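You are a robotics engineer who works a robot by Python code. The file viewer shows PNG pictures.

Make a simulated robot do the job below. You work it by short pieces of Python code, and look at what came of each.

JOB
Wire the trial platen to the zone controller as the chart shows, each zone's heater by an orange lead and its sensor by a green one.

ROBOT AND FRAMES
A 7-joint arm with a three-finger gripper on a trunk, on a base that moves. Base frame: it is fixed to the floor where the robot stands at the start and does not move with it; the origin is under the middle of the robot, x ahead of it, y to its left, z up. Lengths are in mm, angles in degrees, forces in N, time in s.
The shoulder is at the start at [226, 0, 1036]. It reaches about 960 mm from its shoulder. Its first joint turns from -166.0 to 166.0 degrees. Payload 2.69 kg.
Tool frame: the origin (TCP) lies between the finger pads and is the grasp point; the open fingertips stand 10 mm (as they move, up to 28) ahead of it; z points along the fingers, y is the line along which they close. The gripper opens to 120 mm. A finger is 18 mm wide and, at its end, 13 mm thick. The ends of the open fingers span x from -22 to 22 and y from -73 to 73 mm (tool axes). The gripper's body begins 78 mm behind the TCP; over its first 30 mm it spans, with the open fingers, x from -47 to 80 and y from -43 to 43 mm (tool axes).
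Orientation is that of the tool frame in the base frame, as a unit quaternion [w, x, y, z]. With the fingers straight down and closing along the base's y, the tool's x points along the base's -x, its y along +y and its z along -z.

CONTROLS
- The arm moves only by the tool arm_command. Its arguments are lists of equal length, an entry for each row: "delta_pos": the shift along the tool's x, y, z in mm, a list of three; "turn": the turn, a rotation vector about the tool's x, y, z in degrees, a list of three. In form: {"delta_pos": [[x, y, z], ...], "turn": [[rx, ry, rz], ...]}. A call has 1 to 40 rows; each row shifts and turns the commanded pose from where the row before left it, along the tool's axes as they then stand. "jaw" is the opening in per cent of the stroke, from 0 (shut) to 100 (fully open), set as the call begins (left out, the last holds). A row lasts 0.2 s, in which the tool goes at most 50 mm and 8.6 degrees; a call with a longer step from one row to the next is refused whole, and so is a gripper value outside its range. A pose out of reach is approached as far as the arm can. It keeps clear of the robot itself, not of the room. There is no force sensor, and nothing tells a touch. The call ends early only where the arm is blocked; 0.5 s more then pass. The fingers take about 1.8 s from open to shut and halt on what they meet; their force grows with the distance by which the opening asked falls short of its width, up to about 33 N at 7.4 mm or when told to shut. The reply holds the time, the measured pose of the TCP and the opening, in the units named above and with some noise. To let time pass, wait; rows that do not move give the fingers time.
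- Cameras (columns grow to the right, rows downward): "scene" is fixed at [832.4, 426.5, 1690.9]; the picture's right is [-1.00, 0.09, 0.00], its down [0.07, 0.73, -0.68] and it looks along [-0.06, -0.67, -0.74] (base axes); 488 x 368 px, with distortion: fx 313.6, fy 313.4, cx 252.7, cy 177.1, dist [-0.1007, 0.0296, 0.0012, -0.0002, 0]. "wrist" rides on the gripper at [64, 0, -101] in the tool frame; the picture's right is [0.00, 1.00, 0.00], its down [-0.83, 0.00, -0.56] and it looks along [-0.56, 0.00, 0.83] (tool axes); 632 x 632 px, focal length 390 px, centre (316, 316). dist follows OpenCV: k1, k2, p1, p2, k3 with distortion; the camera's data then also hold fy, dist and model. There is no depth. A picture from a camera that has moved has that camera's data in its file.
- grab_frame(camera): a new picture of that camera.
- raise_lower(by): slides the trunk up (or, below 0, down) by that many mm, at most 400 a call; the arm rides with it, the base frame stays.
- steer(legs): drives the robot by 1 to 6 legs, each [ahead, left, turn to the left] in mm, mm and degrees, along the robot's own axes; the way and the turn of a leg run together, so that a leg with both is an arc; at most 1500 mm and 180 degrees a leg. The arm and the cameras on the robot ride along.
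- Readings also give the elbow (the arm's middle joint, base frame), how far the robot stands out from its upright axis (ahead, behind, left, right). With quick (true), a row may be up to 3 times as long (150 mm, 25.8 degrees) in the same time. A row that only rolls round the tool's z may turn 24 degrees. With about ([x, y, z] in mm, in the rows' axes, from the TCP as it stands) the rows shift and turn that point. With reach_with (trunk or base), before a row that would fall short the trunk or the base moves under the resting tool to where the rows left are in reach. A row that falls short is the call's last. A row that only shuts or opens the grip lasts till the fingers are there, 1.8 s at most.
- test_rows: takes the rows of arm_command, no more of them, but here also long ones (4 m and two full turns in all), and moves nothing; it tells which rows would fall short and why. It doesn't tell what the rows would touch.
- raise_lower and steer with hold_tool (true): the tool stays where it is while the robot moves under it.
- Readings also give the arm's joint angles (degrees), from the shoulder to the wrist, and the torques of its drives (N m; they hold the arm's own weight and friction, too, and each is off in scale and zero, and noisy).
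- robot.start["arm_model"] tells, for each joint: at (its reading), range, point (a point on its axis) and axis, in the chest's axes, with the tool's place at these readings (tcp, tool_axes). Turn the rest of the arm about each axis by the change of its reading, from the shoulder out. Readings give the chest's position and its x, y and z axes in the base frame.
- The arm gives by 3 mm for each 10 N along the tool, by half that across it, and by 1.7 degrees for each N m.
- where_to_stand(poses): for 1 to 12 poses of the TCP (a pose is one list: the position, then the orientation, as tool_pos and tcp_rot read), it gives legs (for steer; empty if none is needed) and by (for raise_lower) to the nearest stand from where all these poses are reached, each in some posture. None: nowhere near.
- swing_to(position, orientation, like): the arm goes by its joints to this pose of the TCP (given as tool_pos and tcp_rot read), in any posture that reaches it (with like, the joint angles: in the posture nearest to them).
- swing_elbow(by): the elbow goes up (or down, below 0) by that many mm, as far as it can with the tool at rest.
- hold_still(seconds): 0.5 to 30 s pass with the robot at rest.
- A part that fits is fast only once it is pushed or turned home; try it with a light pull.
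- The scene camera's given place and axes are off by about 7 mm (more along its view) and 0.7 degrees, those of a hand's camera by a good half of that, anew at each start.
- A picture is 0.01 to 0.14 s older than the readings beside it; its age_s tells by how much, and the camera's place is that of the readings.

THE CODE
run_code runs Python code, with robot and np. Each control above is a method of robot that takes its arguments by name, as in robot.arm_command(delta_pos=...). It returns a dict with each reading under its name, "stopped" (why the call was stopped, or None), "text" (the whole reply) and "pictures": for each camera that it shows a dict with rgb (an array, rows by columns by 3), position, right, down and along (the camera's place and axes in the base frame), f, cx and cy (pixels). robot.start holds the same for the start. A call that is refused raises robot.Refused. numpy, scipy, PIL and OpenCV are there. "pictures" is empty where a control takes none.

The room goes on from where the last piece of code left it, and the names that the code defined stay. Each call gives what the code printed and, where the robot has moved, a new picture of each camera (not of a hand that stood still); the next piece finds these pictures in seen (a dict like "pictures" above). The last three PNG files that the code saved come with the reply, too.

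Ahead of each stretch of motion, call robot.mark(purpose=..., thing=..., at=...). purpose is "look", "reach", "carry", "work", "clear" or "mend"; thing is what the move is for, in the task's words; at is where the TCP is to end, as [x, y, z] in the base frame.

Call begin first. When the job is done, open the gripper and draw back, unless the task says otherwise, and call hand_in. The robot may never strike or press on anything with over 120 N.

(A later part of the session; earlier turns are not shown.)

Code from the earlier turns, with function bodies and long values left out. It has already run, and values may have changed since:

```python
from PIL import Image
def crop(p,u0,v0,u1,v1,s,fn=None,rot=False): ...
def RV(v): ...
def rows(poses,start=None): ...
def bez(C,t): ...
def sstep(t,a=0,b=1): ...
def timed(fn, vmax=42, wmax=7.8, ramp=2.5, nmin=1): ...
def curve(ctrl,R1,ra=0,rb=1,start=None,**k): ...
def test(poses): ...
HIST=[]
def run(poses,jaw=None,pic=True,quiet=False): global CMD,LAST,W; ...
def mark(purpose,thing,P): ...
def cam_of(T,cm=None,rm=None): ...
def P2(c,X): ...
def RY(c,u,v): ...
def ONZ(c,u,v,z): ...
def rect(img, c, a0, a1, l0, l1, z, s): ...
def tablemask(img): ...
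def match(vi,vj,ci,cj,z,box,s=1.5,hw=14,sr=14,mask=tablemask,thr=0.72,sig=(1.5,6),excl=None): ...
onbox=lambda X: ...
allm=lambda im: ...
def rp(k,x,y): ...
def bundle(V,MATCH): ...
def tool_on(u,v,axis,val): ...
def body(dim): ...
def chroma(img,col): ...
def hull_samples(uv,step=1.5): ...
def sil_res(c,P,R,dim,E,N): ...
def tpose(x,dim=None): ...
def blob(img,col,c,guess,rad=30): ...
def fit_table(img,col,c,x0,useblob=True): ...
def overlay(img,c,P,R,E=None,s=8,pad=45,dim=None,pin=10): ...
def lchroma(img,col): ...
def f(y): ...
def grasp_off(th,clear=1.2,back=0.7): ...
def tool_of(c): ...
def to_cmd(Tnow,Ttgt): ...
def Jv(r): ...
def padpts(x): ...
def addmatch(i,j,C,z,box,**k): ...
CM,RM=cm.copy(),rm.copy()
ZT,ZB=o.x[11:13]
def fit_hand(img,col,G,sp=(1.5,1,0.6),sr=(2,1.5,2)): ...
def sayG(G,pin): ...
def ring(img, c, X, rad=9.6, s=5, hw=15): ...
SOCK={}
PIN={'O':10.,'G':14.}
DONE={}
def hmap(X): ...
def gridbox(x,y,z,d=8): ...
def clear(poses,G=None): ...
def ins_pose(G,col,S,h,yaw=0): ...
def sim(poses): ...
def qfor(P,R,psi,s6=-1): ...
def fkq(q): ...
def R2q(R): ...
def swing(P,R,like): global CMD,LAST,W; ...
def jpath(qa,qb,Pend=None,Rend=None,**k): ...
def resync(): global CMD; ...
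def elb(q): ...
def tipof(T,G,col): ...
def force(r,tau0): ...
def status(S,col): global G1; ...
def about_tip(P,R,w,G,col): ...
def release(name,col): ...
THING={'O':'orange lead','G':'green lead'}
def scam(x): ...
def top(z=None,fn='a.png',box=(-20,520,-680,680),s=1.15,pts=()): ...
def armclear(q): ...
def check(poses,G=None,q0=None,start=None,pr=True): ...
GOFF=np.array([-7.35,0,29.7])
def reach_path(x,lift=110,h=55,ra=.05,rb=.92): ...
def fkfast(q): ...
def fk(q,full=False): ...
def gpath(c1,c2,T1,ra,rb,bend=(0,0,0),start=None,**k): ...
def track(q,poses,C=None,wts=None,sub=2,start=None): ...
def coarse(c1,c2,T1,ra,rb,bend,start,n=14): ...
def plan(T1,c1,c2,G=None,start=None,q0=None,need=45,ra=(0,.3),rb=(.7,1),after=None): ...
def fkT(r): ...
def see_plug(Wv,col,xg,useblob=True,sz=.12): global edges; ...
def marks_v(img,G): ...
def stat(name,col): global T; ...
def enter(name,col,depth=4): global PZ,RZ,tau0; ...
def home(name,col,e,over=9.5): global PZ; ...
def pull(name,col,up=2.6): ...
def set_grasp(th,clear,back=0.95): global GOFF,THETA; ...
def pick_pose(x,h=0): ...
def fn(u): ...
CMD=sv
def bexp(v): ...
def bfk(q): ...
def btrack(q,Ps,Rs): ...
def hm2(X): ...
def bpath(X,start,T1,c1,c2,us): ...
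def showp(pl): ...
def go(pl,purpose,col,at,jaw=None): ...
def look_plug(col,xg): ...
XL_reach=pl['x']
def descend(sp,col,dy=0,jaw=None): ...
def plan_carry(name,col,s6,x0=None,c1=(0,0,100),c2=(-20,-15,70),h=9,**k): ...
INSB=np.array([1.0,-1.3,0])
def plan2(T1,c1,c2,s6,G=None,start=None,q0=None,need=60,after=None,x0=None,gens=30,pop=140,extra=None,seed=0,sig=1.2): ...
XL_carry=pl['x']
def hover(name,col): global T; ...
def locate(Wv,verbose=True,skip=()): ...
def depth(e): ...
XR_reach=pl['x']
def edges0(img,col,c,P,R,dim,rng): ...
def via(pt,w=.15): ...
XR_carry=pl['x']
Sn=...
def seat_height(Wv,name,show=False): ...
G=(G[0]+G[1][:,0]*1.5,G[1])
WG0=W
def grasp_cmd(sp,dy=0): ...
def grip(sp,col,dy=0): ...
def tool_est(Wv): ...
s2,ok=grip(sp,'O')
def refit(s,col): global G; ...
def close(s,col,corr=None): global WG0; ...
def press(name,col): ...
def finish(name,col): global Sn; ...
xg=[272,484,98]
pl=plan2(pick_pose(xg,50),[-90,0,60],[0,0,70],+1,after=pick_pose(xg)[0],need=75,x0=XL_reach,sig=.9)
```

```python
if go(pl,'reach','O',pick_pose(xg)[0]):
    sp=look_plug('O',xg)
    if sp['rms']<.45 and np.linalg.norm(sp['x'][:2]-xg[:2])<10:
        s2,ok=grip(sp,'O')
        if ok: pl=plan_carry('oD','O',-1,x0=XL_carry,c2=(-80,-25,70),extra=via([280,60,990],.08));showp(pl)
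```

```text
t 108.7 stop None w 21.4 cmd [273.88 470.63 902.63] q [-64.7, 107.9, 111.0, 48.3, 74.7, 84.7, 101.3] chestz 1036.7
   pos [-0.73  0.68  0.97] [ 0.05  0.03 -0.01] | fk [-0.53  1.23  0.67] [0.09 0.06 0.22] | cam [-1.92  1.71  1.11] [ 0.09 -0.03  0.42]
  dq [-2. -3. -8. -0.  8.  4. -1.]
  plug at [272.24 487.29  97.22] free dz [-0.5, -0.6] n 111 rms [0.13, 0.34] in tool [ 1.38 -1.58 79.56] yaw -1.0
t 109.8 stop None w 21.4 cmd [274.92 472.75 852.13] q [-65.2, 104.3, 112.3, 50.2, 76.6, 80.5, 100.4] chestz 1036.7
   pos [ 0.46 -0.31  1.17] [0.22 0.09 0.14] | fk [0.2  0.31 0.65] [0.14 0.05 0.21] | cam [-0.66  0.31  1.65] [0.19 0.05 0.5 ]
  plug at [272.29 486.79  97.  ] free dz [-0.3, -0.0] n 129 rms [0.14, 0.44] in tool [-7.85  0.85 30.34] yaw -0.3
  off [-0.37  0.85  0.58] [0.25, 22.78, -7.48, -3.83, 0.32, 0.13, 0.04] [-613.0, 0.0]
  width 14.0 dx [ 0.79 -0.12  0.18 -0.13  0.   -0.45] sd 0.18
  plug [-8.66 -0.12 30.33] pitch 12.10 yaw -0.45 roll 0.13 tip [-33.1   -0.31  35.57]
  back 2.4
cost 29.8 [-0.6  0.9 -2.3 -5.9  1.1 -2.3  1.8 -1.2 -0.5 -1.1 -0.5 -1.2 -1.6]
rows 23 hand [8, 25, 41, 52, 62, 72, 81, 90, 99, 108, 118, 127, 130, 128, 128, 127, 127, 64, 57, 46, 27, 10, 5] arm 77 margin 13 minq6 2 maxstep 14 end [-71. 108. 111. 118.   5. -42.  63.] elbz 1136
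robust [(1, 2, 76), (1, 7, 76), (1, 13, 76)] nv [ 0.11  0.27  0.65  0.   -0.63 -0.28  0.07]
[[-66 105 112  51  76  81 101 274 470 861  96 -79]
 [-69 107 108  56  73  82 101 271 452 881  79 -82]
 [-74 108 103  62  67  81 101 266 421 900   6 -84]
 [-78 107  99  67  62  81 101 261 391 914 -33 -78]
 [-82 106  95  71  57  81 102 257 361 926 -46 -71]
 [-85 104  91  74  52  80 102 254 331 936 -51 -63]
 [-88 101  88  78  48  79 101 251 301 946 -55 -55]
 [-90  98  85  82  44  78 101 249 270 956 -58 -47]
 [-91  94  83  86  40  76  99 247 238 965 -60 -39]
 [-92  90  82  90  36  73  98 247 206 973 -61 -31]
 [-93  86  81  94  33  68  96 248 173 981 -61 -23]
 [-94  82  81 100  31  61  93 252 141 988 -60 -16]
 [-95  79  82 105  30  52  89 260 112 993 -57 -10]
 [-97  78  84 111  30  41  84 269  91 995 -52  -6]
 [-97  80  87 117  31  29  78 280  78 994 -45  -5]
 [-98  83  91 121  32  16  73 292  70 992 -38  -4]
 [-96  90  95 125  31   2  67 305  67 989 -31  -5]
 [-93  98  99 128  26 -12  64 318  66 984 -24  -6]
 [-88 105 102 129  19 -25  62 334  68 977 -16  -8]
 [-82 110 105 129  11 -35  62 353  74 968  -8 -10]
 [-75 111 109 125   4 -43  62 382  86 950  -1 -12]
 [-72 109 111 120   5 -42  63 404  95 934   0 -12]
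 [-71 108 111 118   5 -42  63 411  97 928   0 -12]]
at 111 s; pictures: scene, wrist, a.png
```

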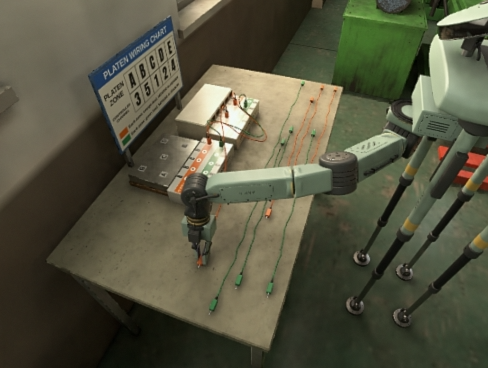

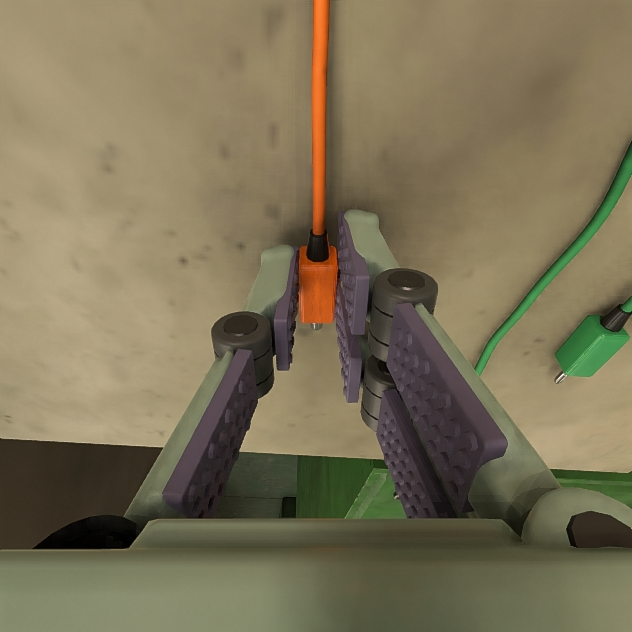

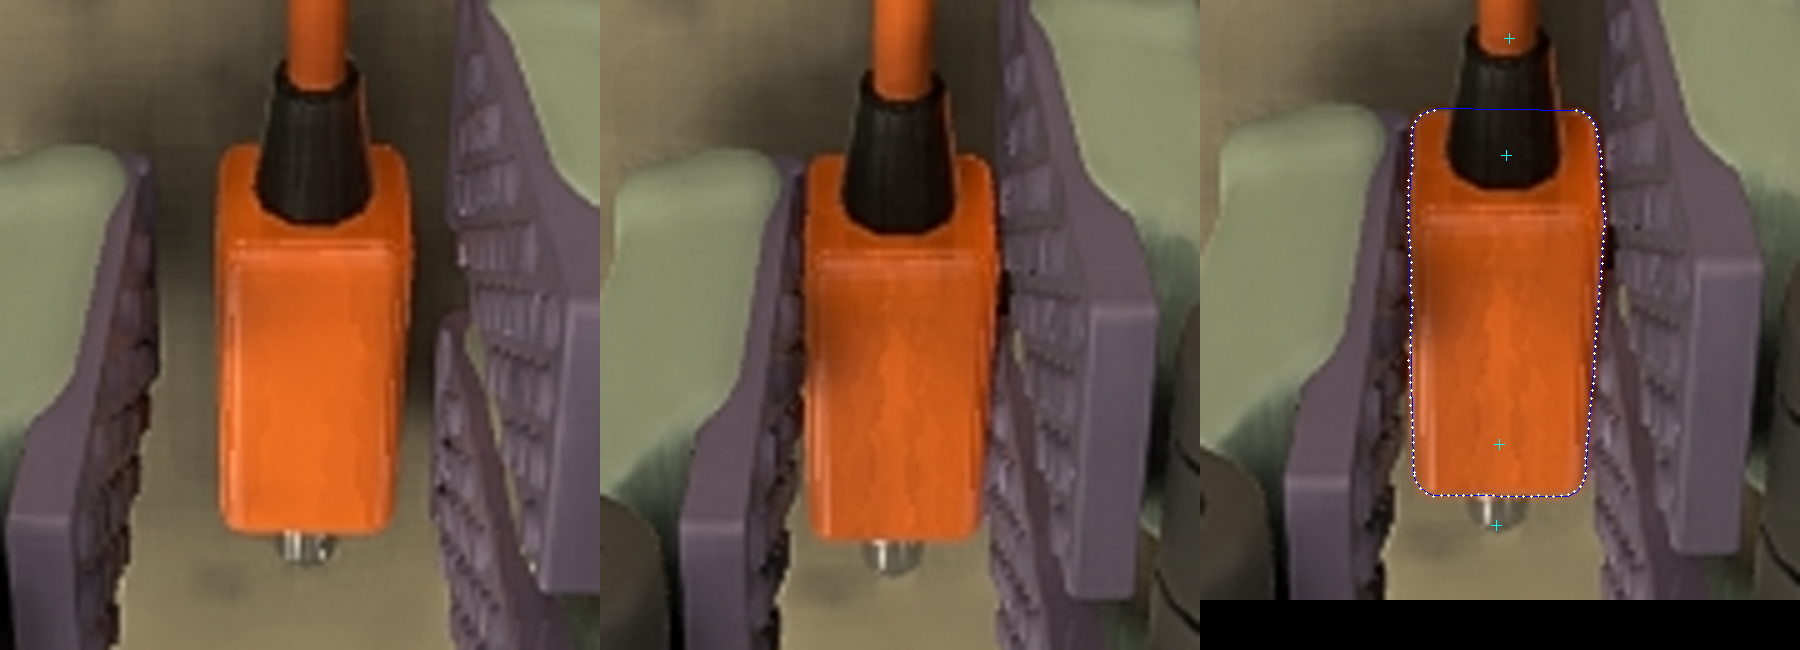

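```python
FPTS=np.array([[x,sy*y,z] for x in(-22,0,22) for sy in(-1,1) for y,z in((8,30),(20,28),(21,10),(23,-8),(27,-25),(30,-42),(34,-60),(43,-80))]+[[-36,0,35],[-20,0,38],[0,0,38]])
def keepout(P,R,skip=()):
    S=np.array([SOCK[n] for n in DONE if n not in skip]);H=P[:,:,None]+np.einsum('nkij,pj->nkpi',R,FPTS)
    d=np.hypot(np.linalg.norm(H[...,None,:2]-S[:,:2],axis=-1),np.clip(H[...,None,2]-(ZB+90),0,None))
    return d.min((1,2,3))
def plan_carry(name,col,s6,x0=None,c1=(0,0,100),c2=(-20,-15,70),h=9,extra=None,**k):
    Ti=ins_pose(G,col,SOCK[name],h);Ti=(Ti[0]+INSB,Ti[1])
    ex=lambda P,R,q:.6*np.clip(17-keepout(P[:,20:],R[:,20:]),0,None)+(extra(P,R,q) if extra else 0)
    pl=plan2(Ti,c1,c2,s6,G,after=Ti[0]-[0,0,h+PIN[col]+8],x0=x0,sig=.8 if x0 is not None else 1.2,extra=ex,**{'need':50,**k});pl['T']=Ti
    print('keepout %.0f'%keepout(np.array([[p[0] for p in pl['path']]]),np.array([[p[1] for p in pl['path']]]))[0]);return pl
INSB=np.array([1.2,-1.0,0.3])
pl=plan_carry('oD','O',-1,x0=pl['x'],c2=(-100,10,60),extra=via([265,70,990],.08));showp(pl)
```

```text
cost 30.8 [-0.9  0.1 -2.4 -6.8  1.9 -1.6  1.8 -1.4 -0.4 -1.1 -0.4 -1.4 -1.5]
rows 23 hand [7, 25, 42, 54, 66, 77, 87, 97, 107, 118, 128, 137, 136, 132, 127, 124, 123, 80, 56, 43, 25, 10, 5] arm 77 margin 16 minq6 3 maxstep 14 end [-72. 106. 110. 118.   4. -42.  66.] elbz 1124
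robust [(1, 5, 75), (1, 10, 77), (1, 13, 77)] nv [ 0.11  0.27  0.65  0.   -0.63 -0.28  0.07]
keepout 19
[[ -66  105  112   51   76   81  101  274  470  861   96  -78]
 [ -69  107  109   55   73   82  101  271  451  881   82  -82]
 [ -74  108  104   61   67   82  101  265  419  901    5  -85]
 [ -78  108   99   66   62   83  102  260  389  916  -39  -79]
 [ -81  106   95   70   57   83  102  255  359  930  -50  -71]
 [ -85  104   91   73   52   82  102  251  329  942  -55  -63]
 [ -87  102   88   77   47   81  101  247  299  953  -58  -56]
 [ -89   99   85   81   43   80  100  244  269  964  -60  -47]
 [ -91   95   83   85   39   77   99  241  238  973  -61  -39]
 [ -93   91   81   90   35   74   98  240  206  983  -62  -31]
 [ -94   87   80   95   32   68   96  241  174  991  -62  -23]
 [ -96   82   80  101   30   62   94  244  143  998  -60  -15]
 [ -97   79   81  107   29   52   90  250  115 1002  -57   -9]
 [ -98   77   83  113   30   42   86  260   96 1002  -51   -5]
 [ -99   77   86  118   31   30   82  271   84 1000  -45   -3]
 [-100   81   90  122   32   17   77  284   78  996  -38   -2]
 [ -98   86   94  126   31    3   72  297   75  991  -30   -3]
 [ -95   94   98  128   27  -11   68  312   76  984  -23   -4]
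 [ -91  101  102  129   21  -23   66  328   80  976  -16   -6]
 [ -85  106  104  129   12  -34   66  348   86  965   -8   -9]
 [ -77  108  107  125    4  -42   66  378   94  947   -1  -12]
 [ -73  107  109  120    4  -42   66  403   97  933    0  -12]
 [ -72  106  110  118    4  -42   66  411   97  928    0  -12]]
at 111 s; pictures: none, as the robot has not moved
```

```python
XL_far=pl['x']
if go(pl,'carry','O',pl['T'][0]): e=hover('oD','O')
```

```text
t 115.6 stop None w 14.0 cmd [411.05  97.19 927.81] q [-72.9, 105.0, 108.6, 118.4, 2.8, -41.3, 68.3] chestz 1035.4
   pos [0.15 1.96 1.69] [-0.04  0.09  0.08] | fk [-0.1   0.59  2.  ] [0.03 0.2  0.02] | cam [-1.49  1.71  2.56] [-0.21  0.12  0.18]
  dq [-1. -1. -1.  0. -1.  0.  2.]
  locate [ 0.01 -0.02  0.32 -0.02  0.04  0.04] [('oB', 90), ('oC', 48), ('oD', 80), ('gB', 90), ('gD', 90)] maxres 0.18
  tip-socket [-1.09  0.88 10.1 ] axis [-0. -0. -1.] slip px [-0.1  -1.01]
at 116 s; pictures: scene, wrist, a.png
```

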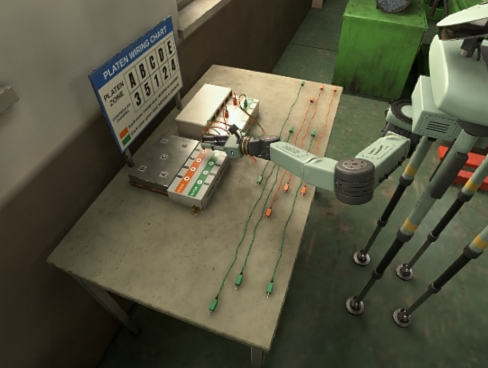

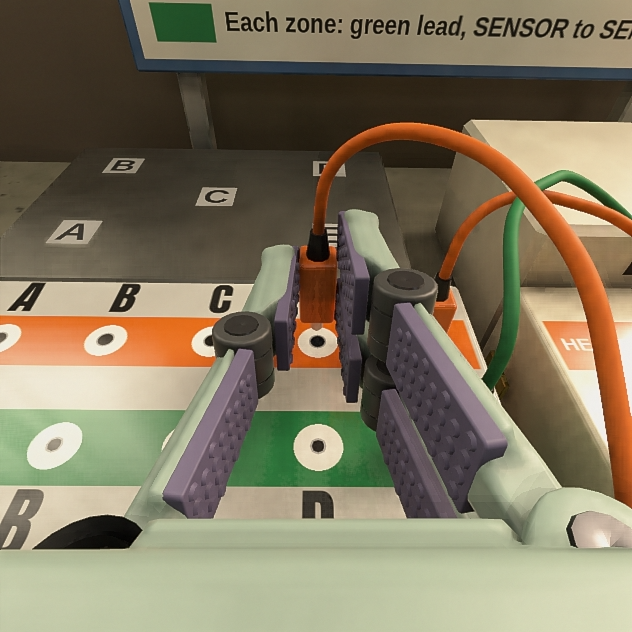

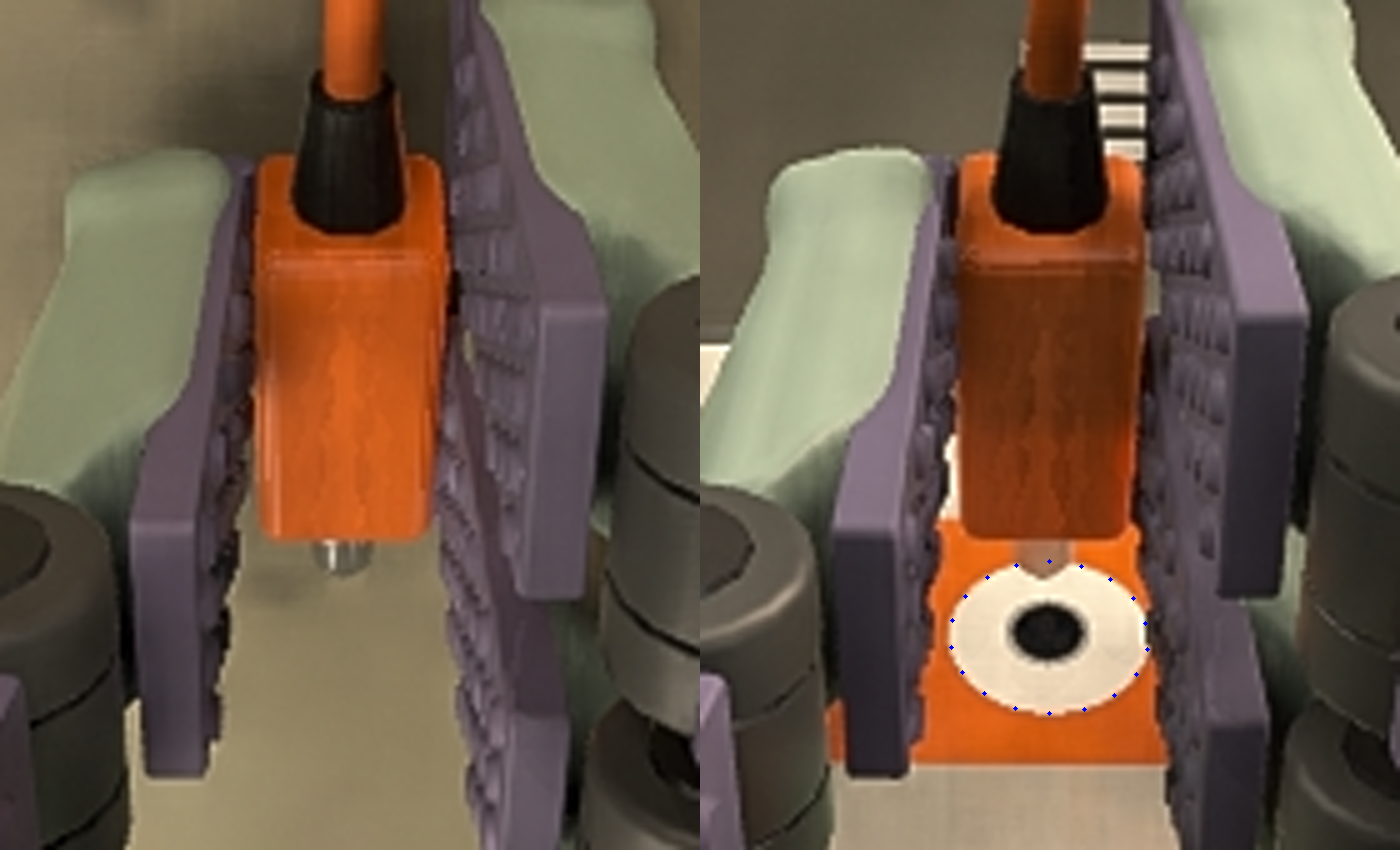

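```python
finish('oD','O')
```

```text
tip-socket [ 0.15  0.13 -2.6 ] rings 6 F [-0.67  1.65  2.66] slip px [-0.1   4.66] axis [ 0.01  0.   -1.  ]
  tip-socket [ 0.15  0.16 -9.79] rings 5 F [-2.86  1.92 16.79] slip px [-0.08 -0.94] axis [ 0.  0. -1.]
  depth -9.66
  tip-socket [ 0.06  0.16 -9.78] rings 5 F [ 2.15  2.16 -6.11] slip px [-0.09 -0.95] axis [-0.  0. -1.]
HOLDS depth -9.72
t 120.5 stop None w 21.2 cmd [357.01  96.26 938.61] q [-80.3, 106.7, 106.9, 128.3, 3.6, -43.9, 68.1] chestz 1035.8
   pos [1.6  1.34 0.89] [-0.26  0.24  0.09] | fk [0.42 0.56 1.52] [-0.26  0.16 -0.02] | cam [-1.5   1.4   2.42] [-0.55  0.2   0.04]
gap [0.13 0.08]
at 121 s; pictures: scene, wrist, a.png, c.png, b.png
```

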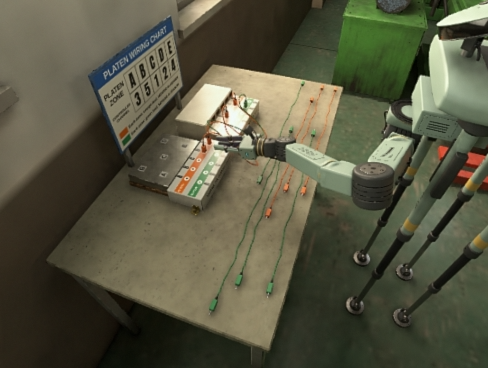

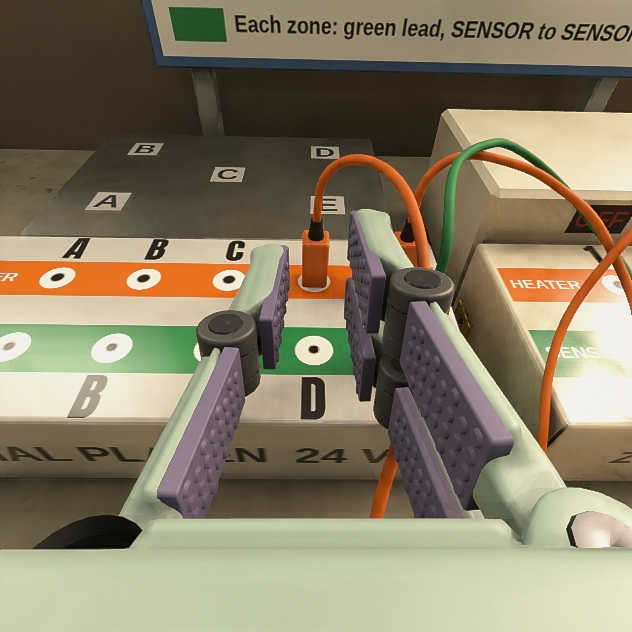

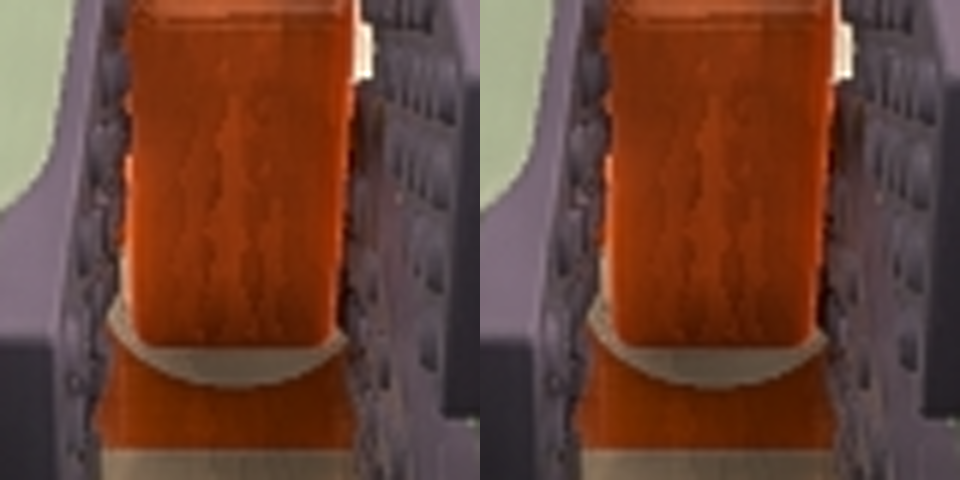

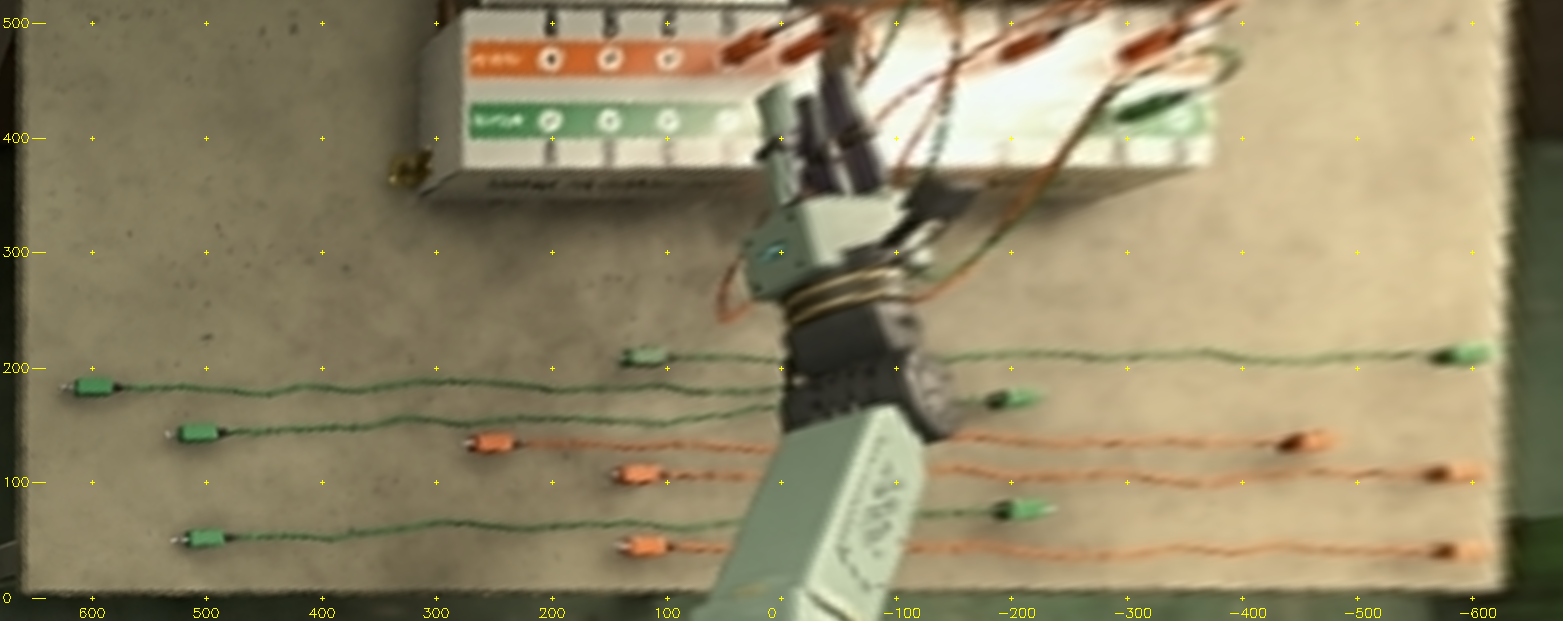

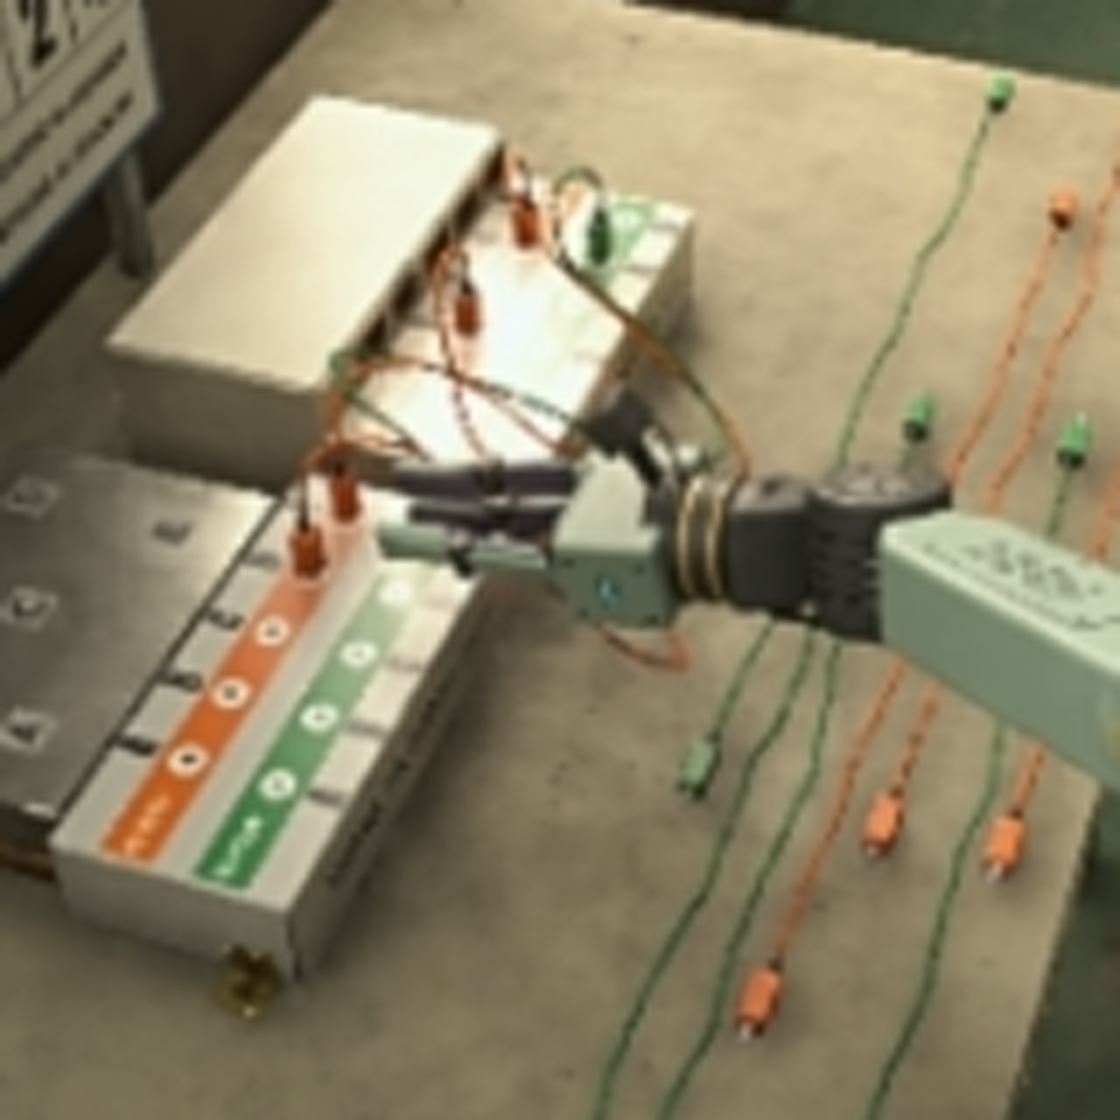

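```python
def plan_reach(xg,s6,x0=None,c1=(-90,0,60),extra=None,**k):
    ex=lambda P,R,q:.6*np.clip(14-keepout(P[:,4:24],R[:,4:24]),0,None)+(extra(P,R,q) if extra else 0)
    return plan2(pick_pose(xg,50),c1,[0,0,70],s6,after=pick_pose(xg)[0],x0=x0,sig=.9 if x0 is not None else 1.2,extra=ex,**{'need':75,**k})
set_grasp(12,2.3,0.75)
def grip(sp,col,dy=0):
    s=descend(sp,col,dy);off=s['G'][0]-GOFF;ds=off@s['G'][1][:,0]
    if np.linalg.norm(off)>4 or s['rms']>.6: print('LOOK FIRST');return s,False
    need=ds<(-.6 if col=='O' else -.25) or ds>1.0 or off[2]>1.7 or abs(off[1])>2.2
    close(s,col,[off[0]+.2*np.sign(off[0]),off[1],max(off[2]-.4,-.8)] if need else None)
    return s,13<LAST['gripper_width']<14.9
set_grasp(12,2.3,1.1)
xg=[211,-591,-88]
pl=plan_reach(xg,-1,XR_reach,extra=lambda P,R,q:.2*np.clip(P[:,10:30,0].max(1)-315,0,None));showp(pl)
```

```text
grasp 12 [-7.14  0.   29.69]
grasp 12 [-7.48  0.   29.76]
cost 25.4 [-1.2 -0.8  1.2 -0.7 -0.5 -1.3  0.1 -0.  -0.   0.2 -0.1 -0.2 -0.3]
rows 20 hand [37, 45, 65, 82, 94, 105, 103, 102, 101, 100, 99, 98, 98, 98, 95, 90, 84, 75, 61, 52] arm 92 margin 9 minq6 45 maxstep 13 end [ 21.  95.  81.  57. -91. -88.  10.] elbz 1072
robust [(1, 9, 92), (1, 9, 92), (1, 3, 92)] nv [ 0.16  0.5   0.3   0.    0.29 -0.03 -0.75]
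[[ -81  107  107  130    3  -45   68  350   94  943    0  -12]
 [ -80  110  105  134   -4  -51   67  334   74  953    2  -14]
 [ -74  114  101  138  -17  -60   65  322   37  958    6  -18]
 [ -67  115   97  138  -29  -69   62  314   -2  961    9  -23]
 [ -60  115   94  136  -40  -76   58  308  -42  962   11  -28]
 [ -52  114   91  133  -49  -82   54  302  -82  962   13  -32]
 [ -45  113   89  129  -57  -86   50  297 -122  962   14  -38]
 [ -39  112   87  125  -64  -89   46  291 -161  962   14  -43]
 [ -32  111   86  119  -69  -92   42  286 -201  960   13  -48]
 [ -26  109   85  114  -74  -93   39  280 -240  959   12  -54]
 [ -21  107   84  108  -78  -94   35  274 -280  957   10  -59]
 [ -15  106   83  101  -81  -95   32  267 -320  955    7  -65]
 [ -10  104   83   95  -84  -95   28  261 -360  953    2  -70]
 [  -4  102   82   88  -87  -95   24  253 -399  950   -7  -75]
 [   1  101   81   81  -89  -94   21  246 -438  946  -24  -78]
 [   6   99   81   74  -91  -93   17  237 -477  942  -49  -80]
 [  11   98   80   67  -92  -92   13  228 -515  936  -74  -80]
 [  17   96   80   61  -93  -90   10  218 -553  925  -87  -78]
 [  20   95   81   57  -92  -89   10  211 -575  911  -88  -78]
 [  21   95   81   57  -91  -88   10  211 -578  903  -88  -78]]
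at 121 s; pictures: none, as the robot has not moved
```

```python
def fetch(pl,col,xg,tol=10):
    global sp,s2
    if not go(pl,'reach',col,pick_pose(xg)[0]): return False
    sp=look_plug(col,xg)
    if not(sp['rms']<.48 and np.linalg.norm(sp['x'][:2]-xg[:2])<tol): print('LOOK FIRST');return False
    s2,ok=grip(sp,col);return ok
if fetch(pl,'G',xg):
    pl=plan_carry('g2','G',-1,x0=XR_carry,c2=(-100,0,55),extra=via([260,-150,965],.08));showp(pl)
```

```text
t 125.0 stop None w 21.2 cmd [ 210.53 -577.51  902.63] q [21.1, 91.1, 74.7, 57.2, -84.7, -91.9, 10.1] chestz 1037.5
   pos [-1.77  1.51  0.67] [0.31 0.09 0.03] | fk [-1.42  1.61 -1.07] [ 0.27  0.1  -0.04] | cam [-2.47  2.48  2.75] [0.09 0.14 0.36]
  dq [ 0. -4. -7.  1.  7. -4. -0.]
  plug at [ 210.03 -589.57  -89.08] free dz [0.4, -3.7] n 110 rms [0.21, 0.44] in tool [ 2.34  0.88 79.67] yaw -1.2
t 126.0 stop None w 21.2 cmd [ 211.57 -578.06  851.74] q [19.9, 87.2, 77.3, 59.1, -83.2, -87.3, 10.9] chestz 1037.5
   pos [-1.39  0.63  0.46] [-0.09 -0.06  0.19] | fk [-0.41  0.76 -1.51] [-0.06 -0.02  0.13] | cam [-2.52  1.8   1.42] [-0.2  -0.01  0.38]
  plug at [ 209.39 -590.25  -89.47] free dz [-1.9, -1.2] n 122 rms [0.29, 0.48] in tool [-6.89 -1.28 30.29] yaw -0.5
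  off [ 0.58 -1.28  0.53] [0.37, 20.97, -8.67, 1.25, 0.14, 0.64, 0.05] [-613.0, 0.0]
  plug at [ 209.68 -589.4   -89.39] free dz [-0.4, -1.2] n 124 rms [0.4, 0.57] in tool [-7.12 -0.53 29.3 ] yaw -0.5
  width 13.9 dx [ 0.    0.09  0.68 -0.17  0.    0.14] sd 0.38
  plug [-7.27  0.09 28.64] pitch 12.33 yaw 0.14 roll 0.17 tip [-35.6    0.16  34.83]
  back 0.7
cost 23.4 [-1.  -0.2 -0.9  3.4  0.2 -1.1  1.8 -0.  -0.4 -0.6  0.1  0.8  0.2]
rows 19 hand [8, 27, 42, 53, 62, 70, 77, 84, 88, 92, 94, 96, 96, 96, 94, 92, 24, 13, 9] arm 80 margin 10 minq6 76 maxstep 14 end [-44. 108. 109. 129. -10. -76.  66.] elbz 1136
robust [(1, 2, 80), (1, 6, 80), (1, 7, 80)] nv [-0.08  0.34  0.62 -0.   -0.61  0.35 -0.04]
keepout 38
[[  20   88   77   60  -84  -88   11  210 -575  860  -88  -78]
 [  17   90   77   65  -84  -91   12  209 -556  880  -80  -79]
 [  12   92   78   73  -83  -93   14  208 -523  897  -56  -80]
 [   8   93   79   80  -82  -96   17  208 -489  909  -31  -79]
 [   4   95   79   87  -81  -98   21  208 -455  920  -13  -76]
 [  -1   97   80   94  -81 -100   25  209 -417  929   -1  -73]
 [  -5   99   80  100  -80 -102   29  211 -379  938    7  -69]
 [ -10  102   81  106  -79 -104   34  215 -339  946   12  -64]
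 [ -15  104   81  111  -78 -104   40  220 -300  953   16  -60]
 [ -20  106   82  116  -76 -105   46  227 -262  958   18  -55]
 [ -26  107   82  121  -72 -103   52  236 -228  962   18  -50]
 [ -31  109   84  126  -67 -101   58  247 -200  964   17  -45]
 [ -35  110   86  130  -60  -98   62  259 -177  964   14  -39]
 [ -39  111   89  133  -51  -93   65  272 -160  963   11  -33]
 [ -43  112   93  136  -41  -89   67  287 -146  960    8  -27]
 [ -45  111   99  137  -29  -85   67  304 -136  956    4  -20]
 [ -46  110  106  135  -15  -80   66  330 -129  946    1  -14]
 [ -45  108  109  130  -11  -77   66  355 -127  934    0  -12]
 [ -44  108  109  129  -10  -76   66  363 -127  930    0  -12]]
at 127 s; pictures: scene, wrist, a.png
```

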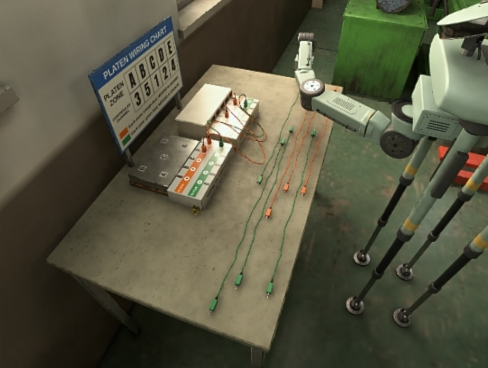

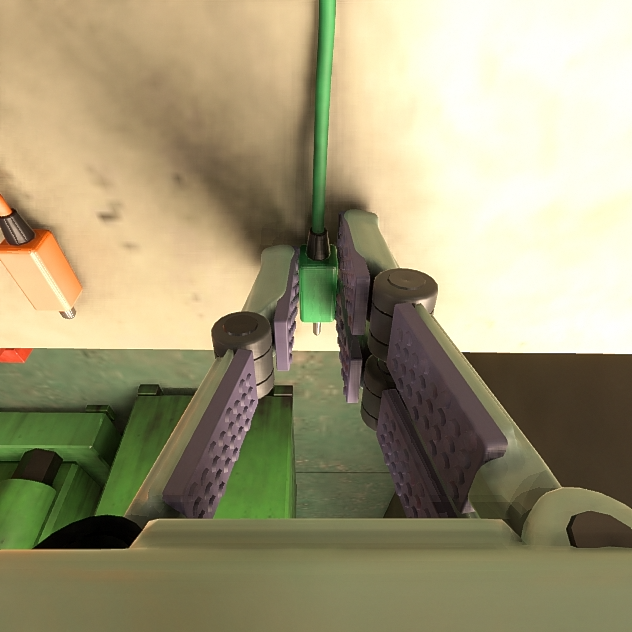

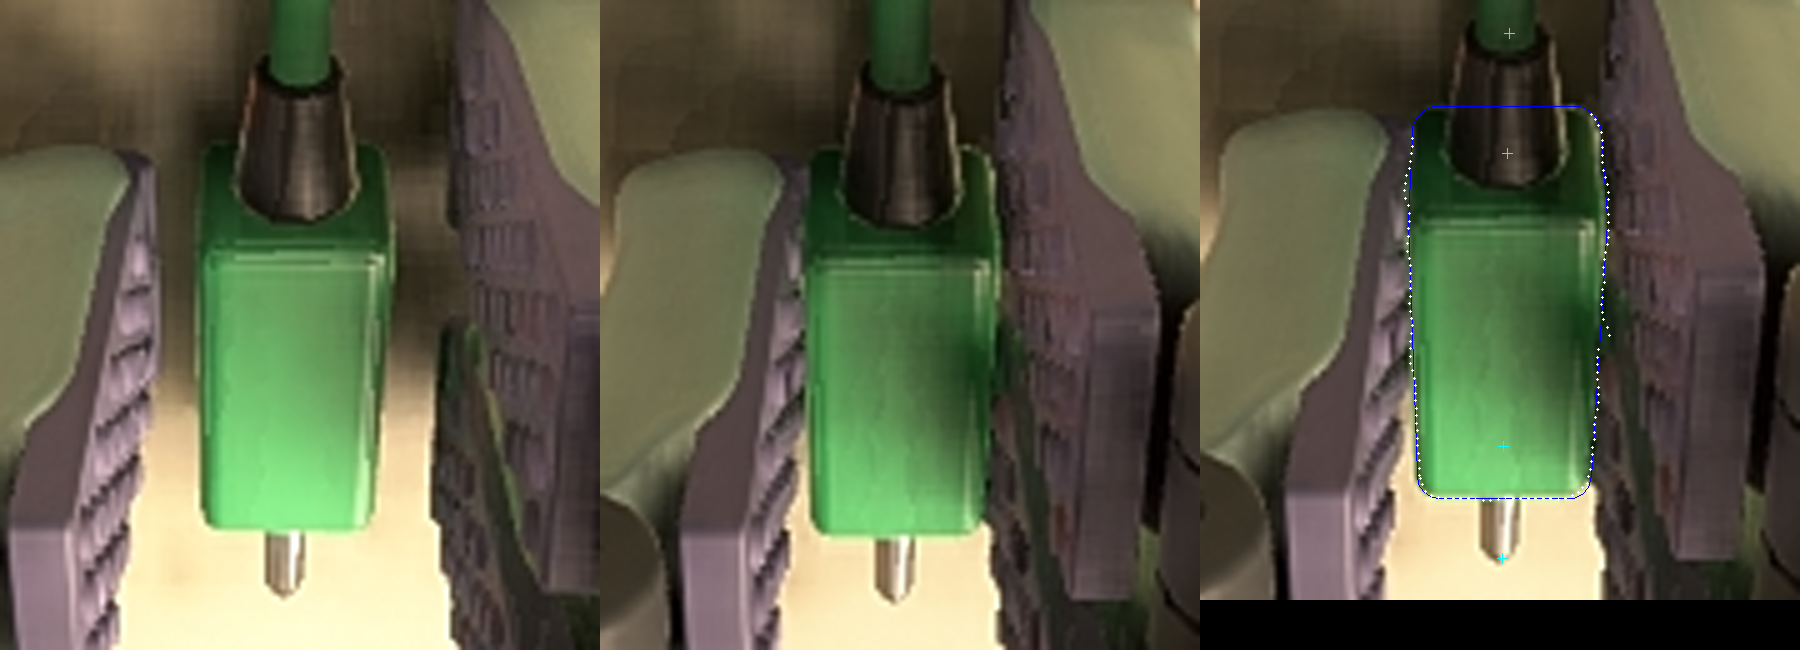

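```python
def along_ray(G,z):
    d=G[0]-CM;return (G[0]+d/d[2]*(z-G[0][2])*[1,0,1],G[1])
G=along_ray(G,29.3);sayG(G,14)
def refit(s,col):
    global G
    p=s['G'][1][:,0].copy();p[1]=0;p/=np.linalg.norm(p);up=np.array([-p[2],0,p[0]]);Gp=(s['G'][0]*[1,0,1],np.stack([p,np.cross(up,p),up],1))
    G,dx,E,sd=fit_hand(WG0['rgb'],col,Gp,sp=(1.5,.15,.09),sr=(.3,.04,.1));print('  width',LAST['gripper_width'],'dx',dx,'sd %.2f'%sd);sayG(G,PIN[col])
    print('  back %.1f'%((G[0]+15*G[1][:,0]-[-22,0,28.3])@G[1][:,0]));return E
XR_far=pl['x']
if go(pl,'carry','G',pl['T'][0]): e=hover('g2','G')
```

```text
plug [-7.64  0.09 29.3 ] pitch 12.33 yaw 0.14 roll 0.17 tip [-35.97   0.16  35.49]
t 131.4 stop None w 13.9 cmd [ 362.99 -126.76  930.2 ] q [-45.7, 104.9, 107.3, 128.9, -9.2, -76.9, 69.3] chestz 1037.0
   pos [-0.48 -0.24  2.1 ] [-0.08 -0.02 -0.06] | fk [-0.04  0.57  1.03] [-0.11 -0.08 -0.01] | cam [-1.42  0.09  3.15] [-0.32 -0.16  0.05]
  dq [-1. -3. -2.  0.  1. -0.  3.]
  locate [ 0.48  0.27 -0.37  0.02 -0.03 -0.05] [('o1', 86), ('g1', 49), ('g2', 83)] maxres 0.3
  tip-socket [0.09 0.07 9.59] axis [ 0. -0. -1.] slip px [-5.5   0.03]
at 131 s; pictures: scene, wrist, a.png
```

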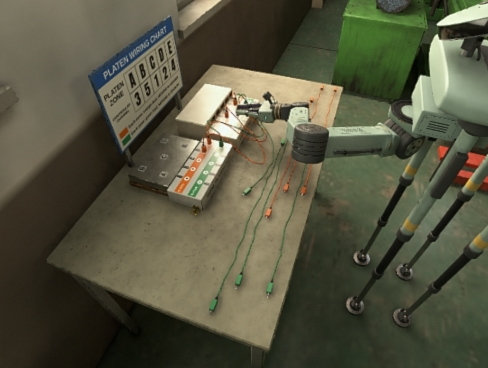

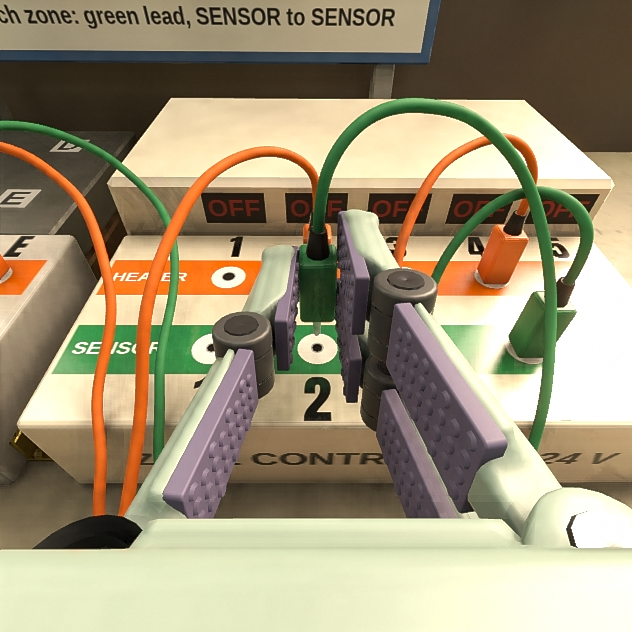

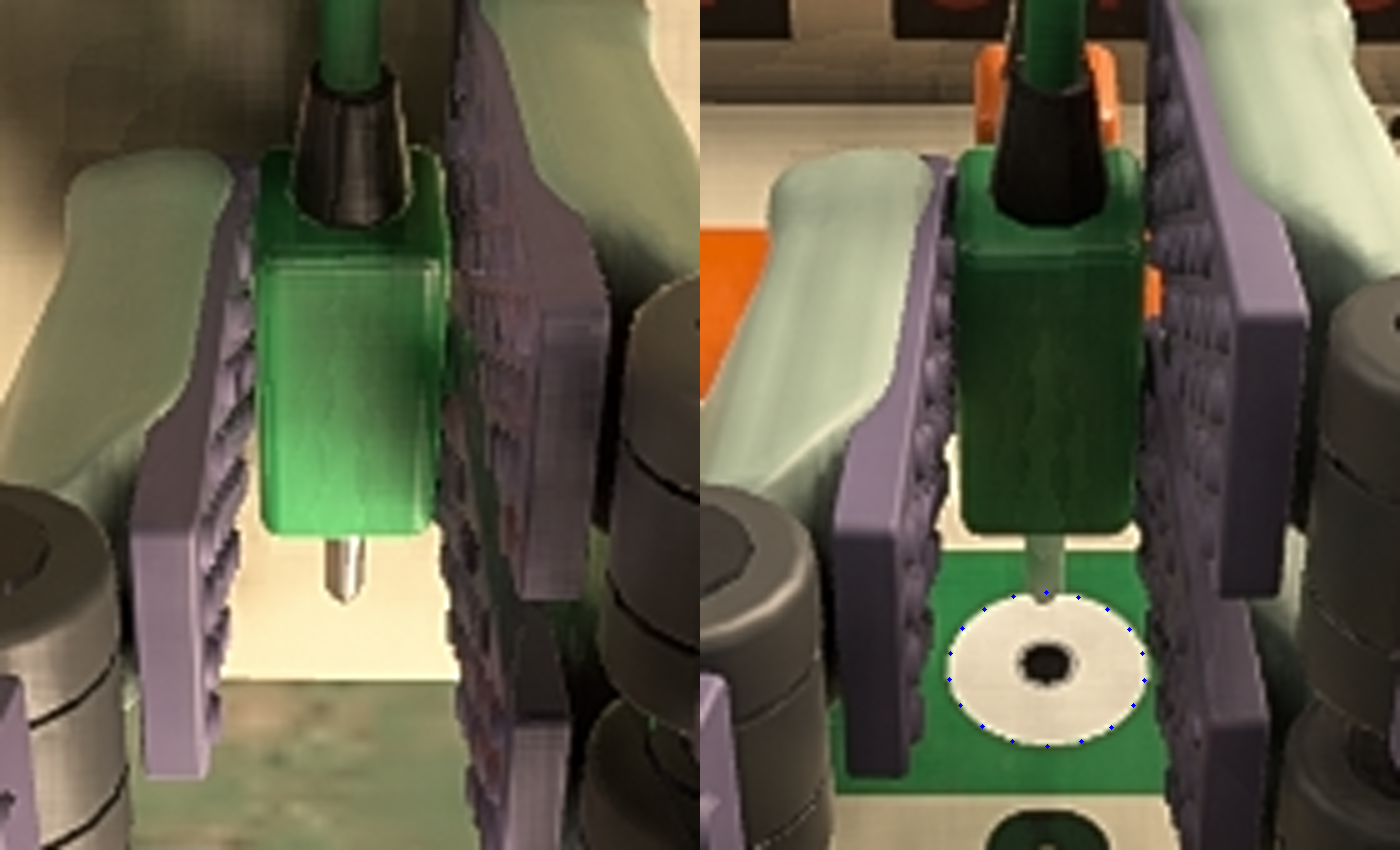

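```python
finish('g2','G')
```

```text
tip-socket [ 0.19 -0.32 -3.48] rings 3 F [ 3.32 -2.22  1.94] slip px [-5.53  0.02] axis [-0. -0. -1.]
  tip-socket [  0.63  -0.32 -14.54] rings 3 F [ 0.49 -0.07 17.55] slip px [-5.58  0.08] axis [-0.  0. -1.]
  depth -14.00
  tip-socket [  0.12  -0.48 -13.97] rings 3 F [ 6.88 -2.71 -4.61] slip px [-5.55  0.12] axis [-0.01 -0.   -1.  ]
HOLDS depth -13.86
t 136.6 stop None w 21.2 cmd [ 307.98 -126.93  937.66] q [-47.9, 105.9, 106.1, 138.6, -9.9, -83.9, 68.5] chestz 1038.5
   pos [-0.42  1.37  0.84] [-0.09 -0.01 -0.25] | fk [-0.89 -0.46 -1.01] [-0.09  0.1  -0.27] | cam [-0.89  0.7   3.22] [-0.4  -0.02 -0.12]
gap [ 0.43 -0.01]
at 137 s; pictures: scene, wrist, a.png, c.png, b.png
```

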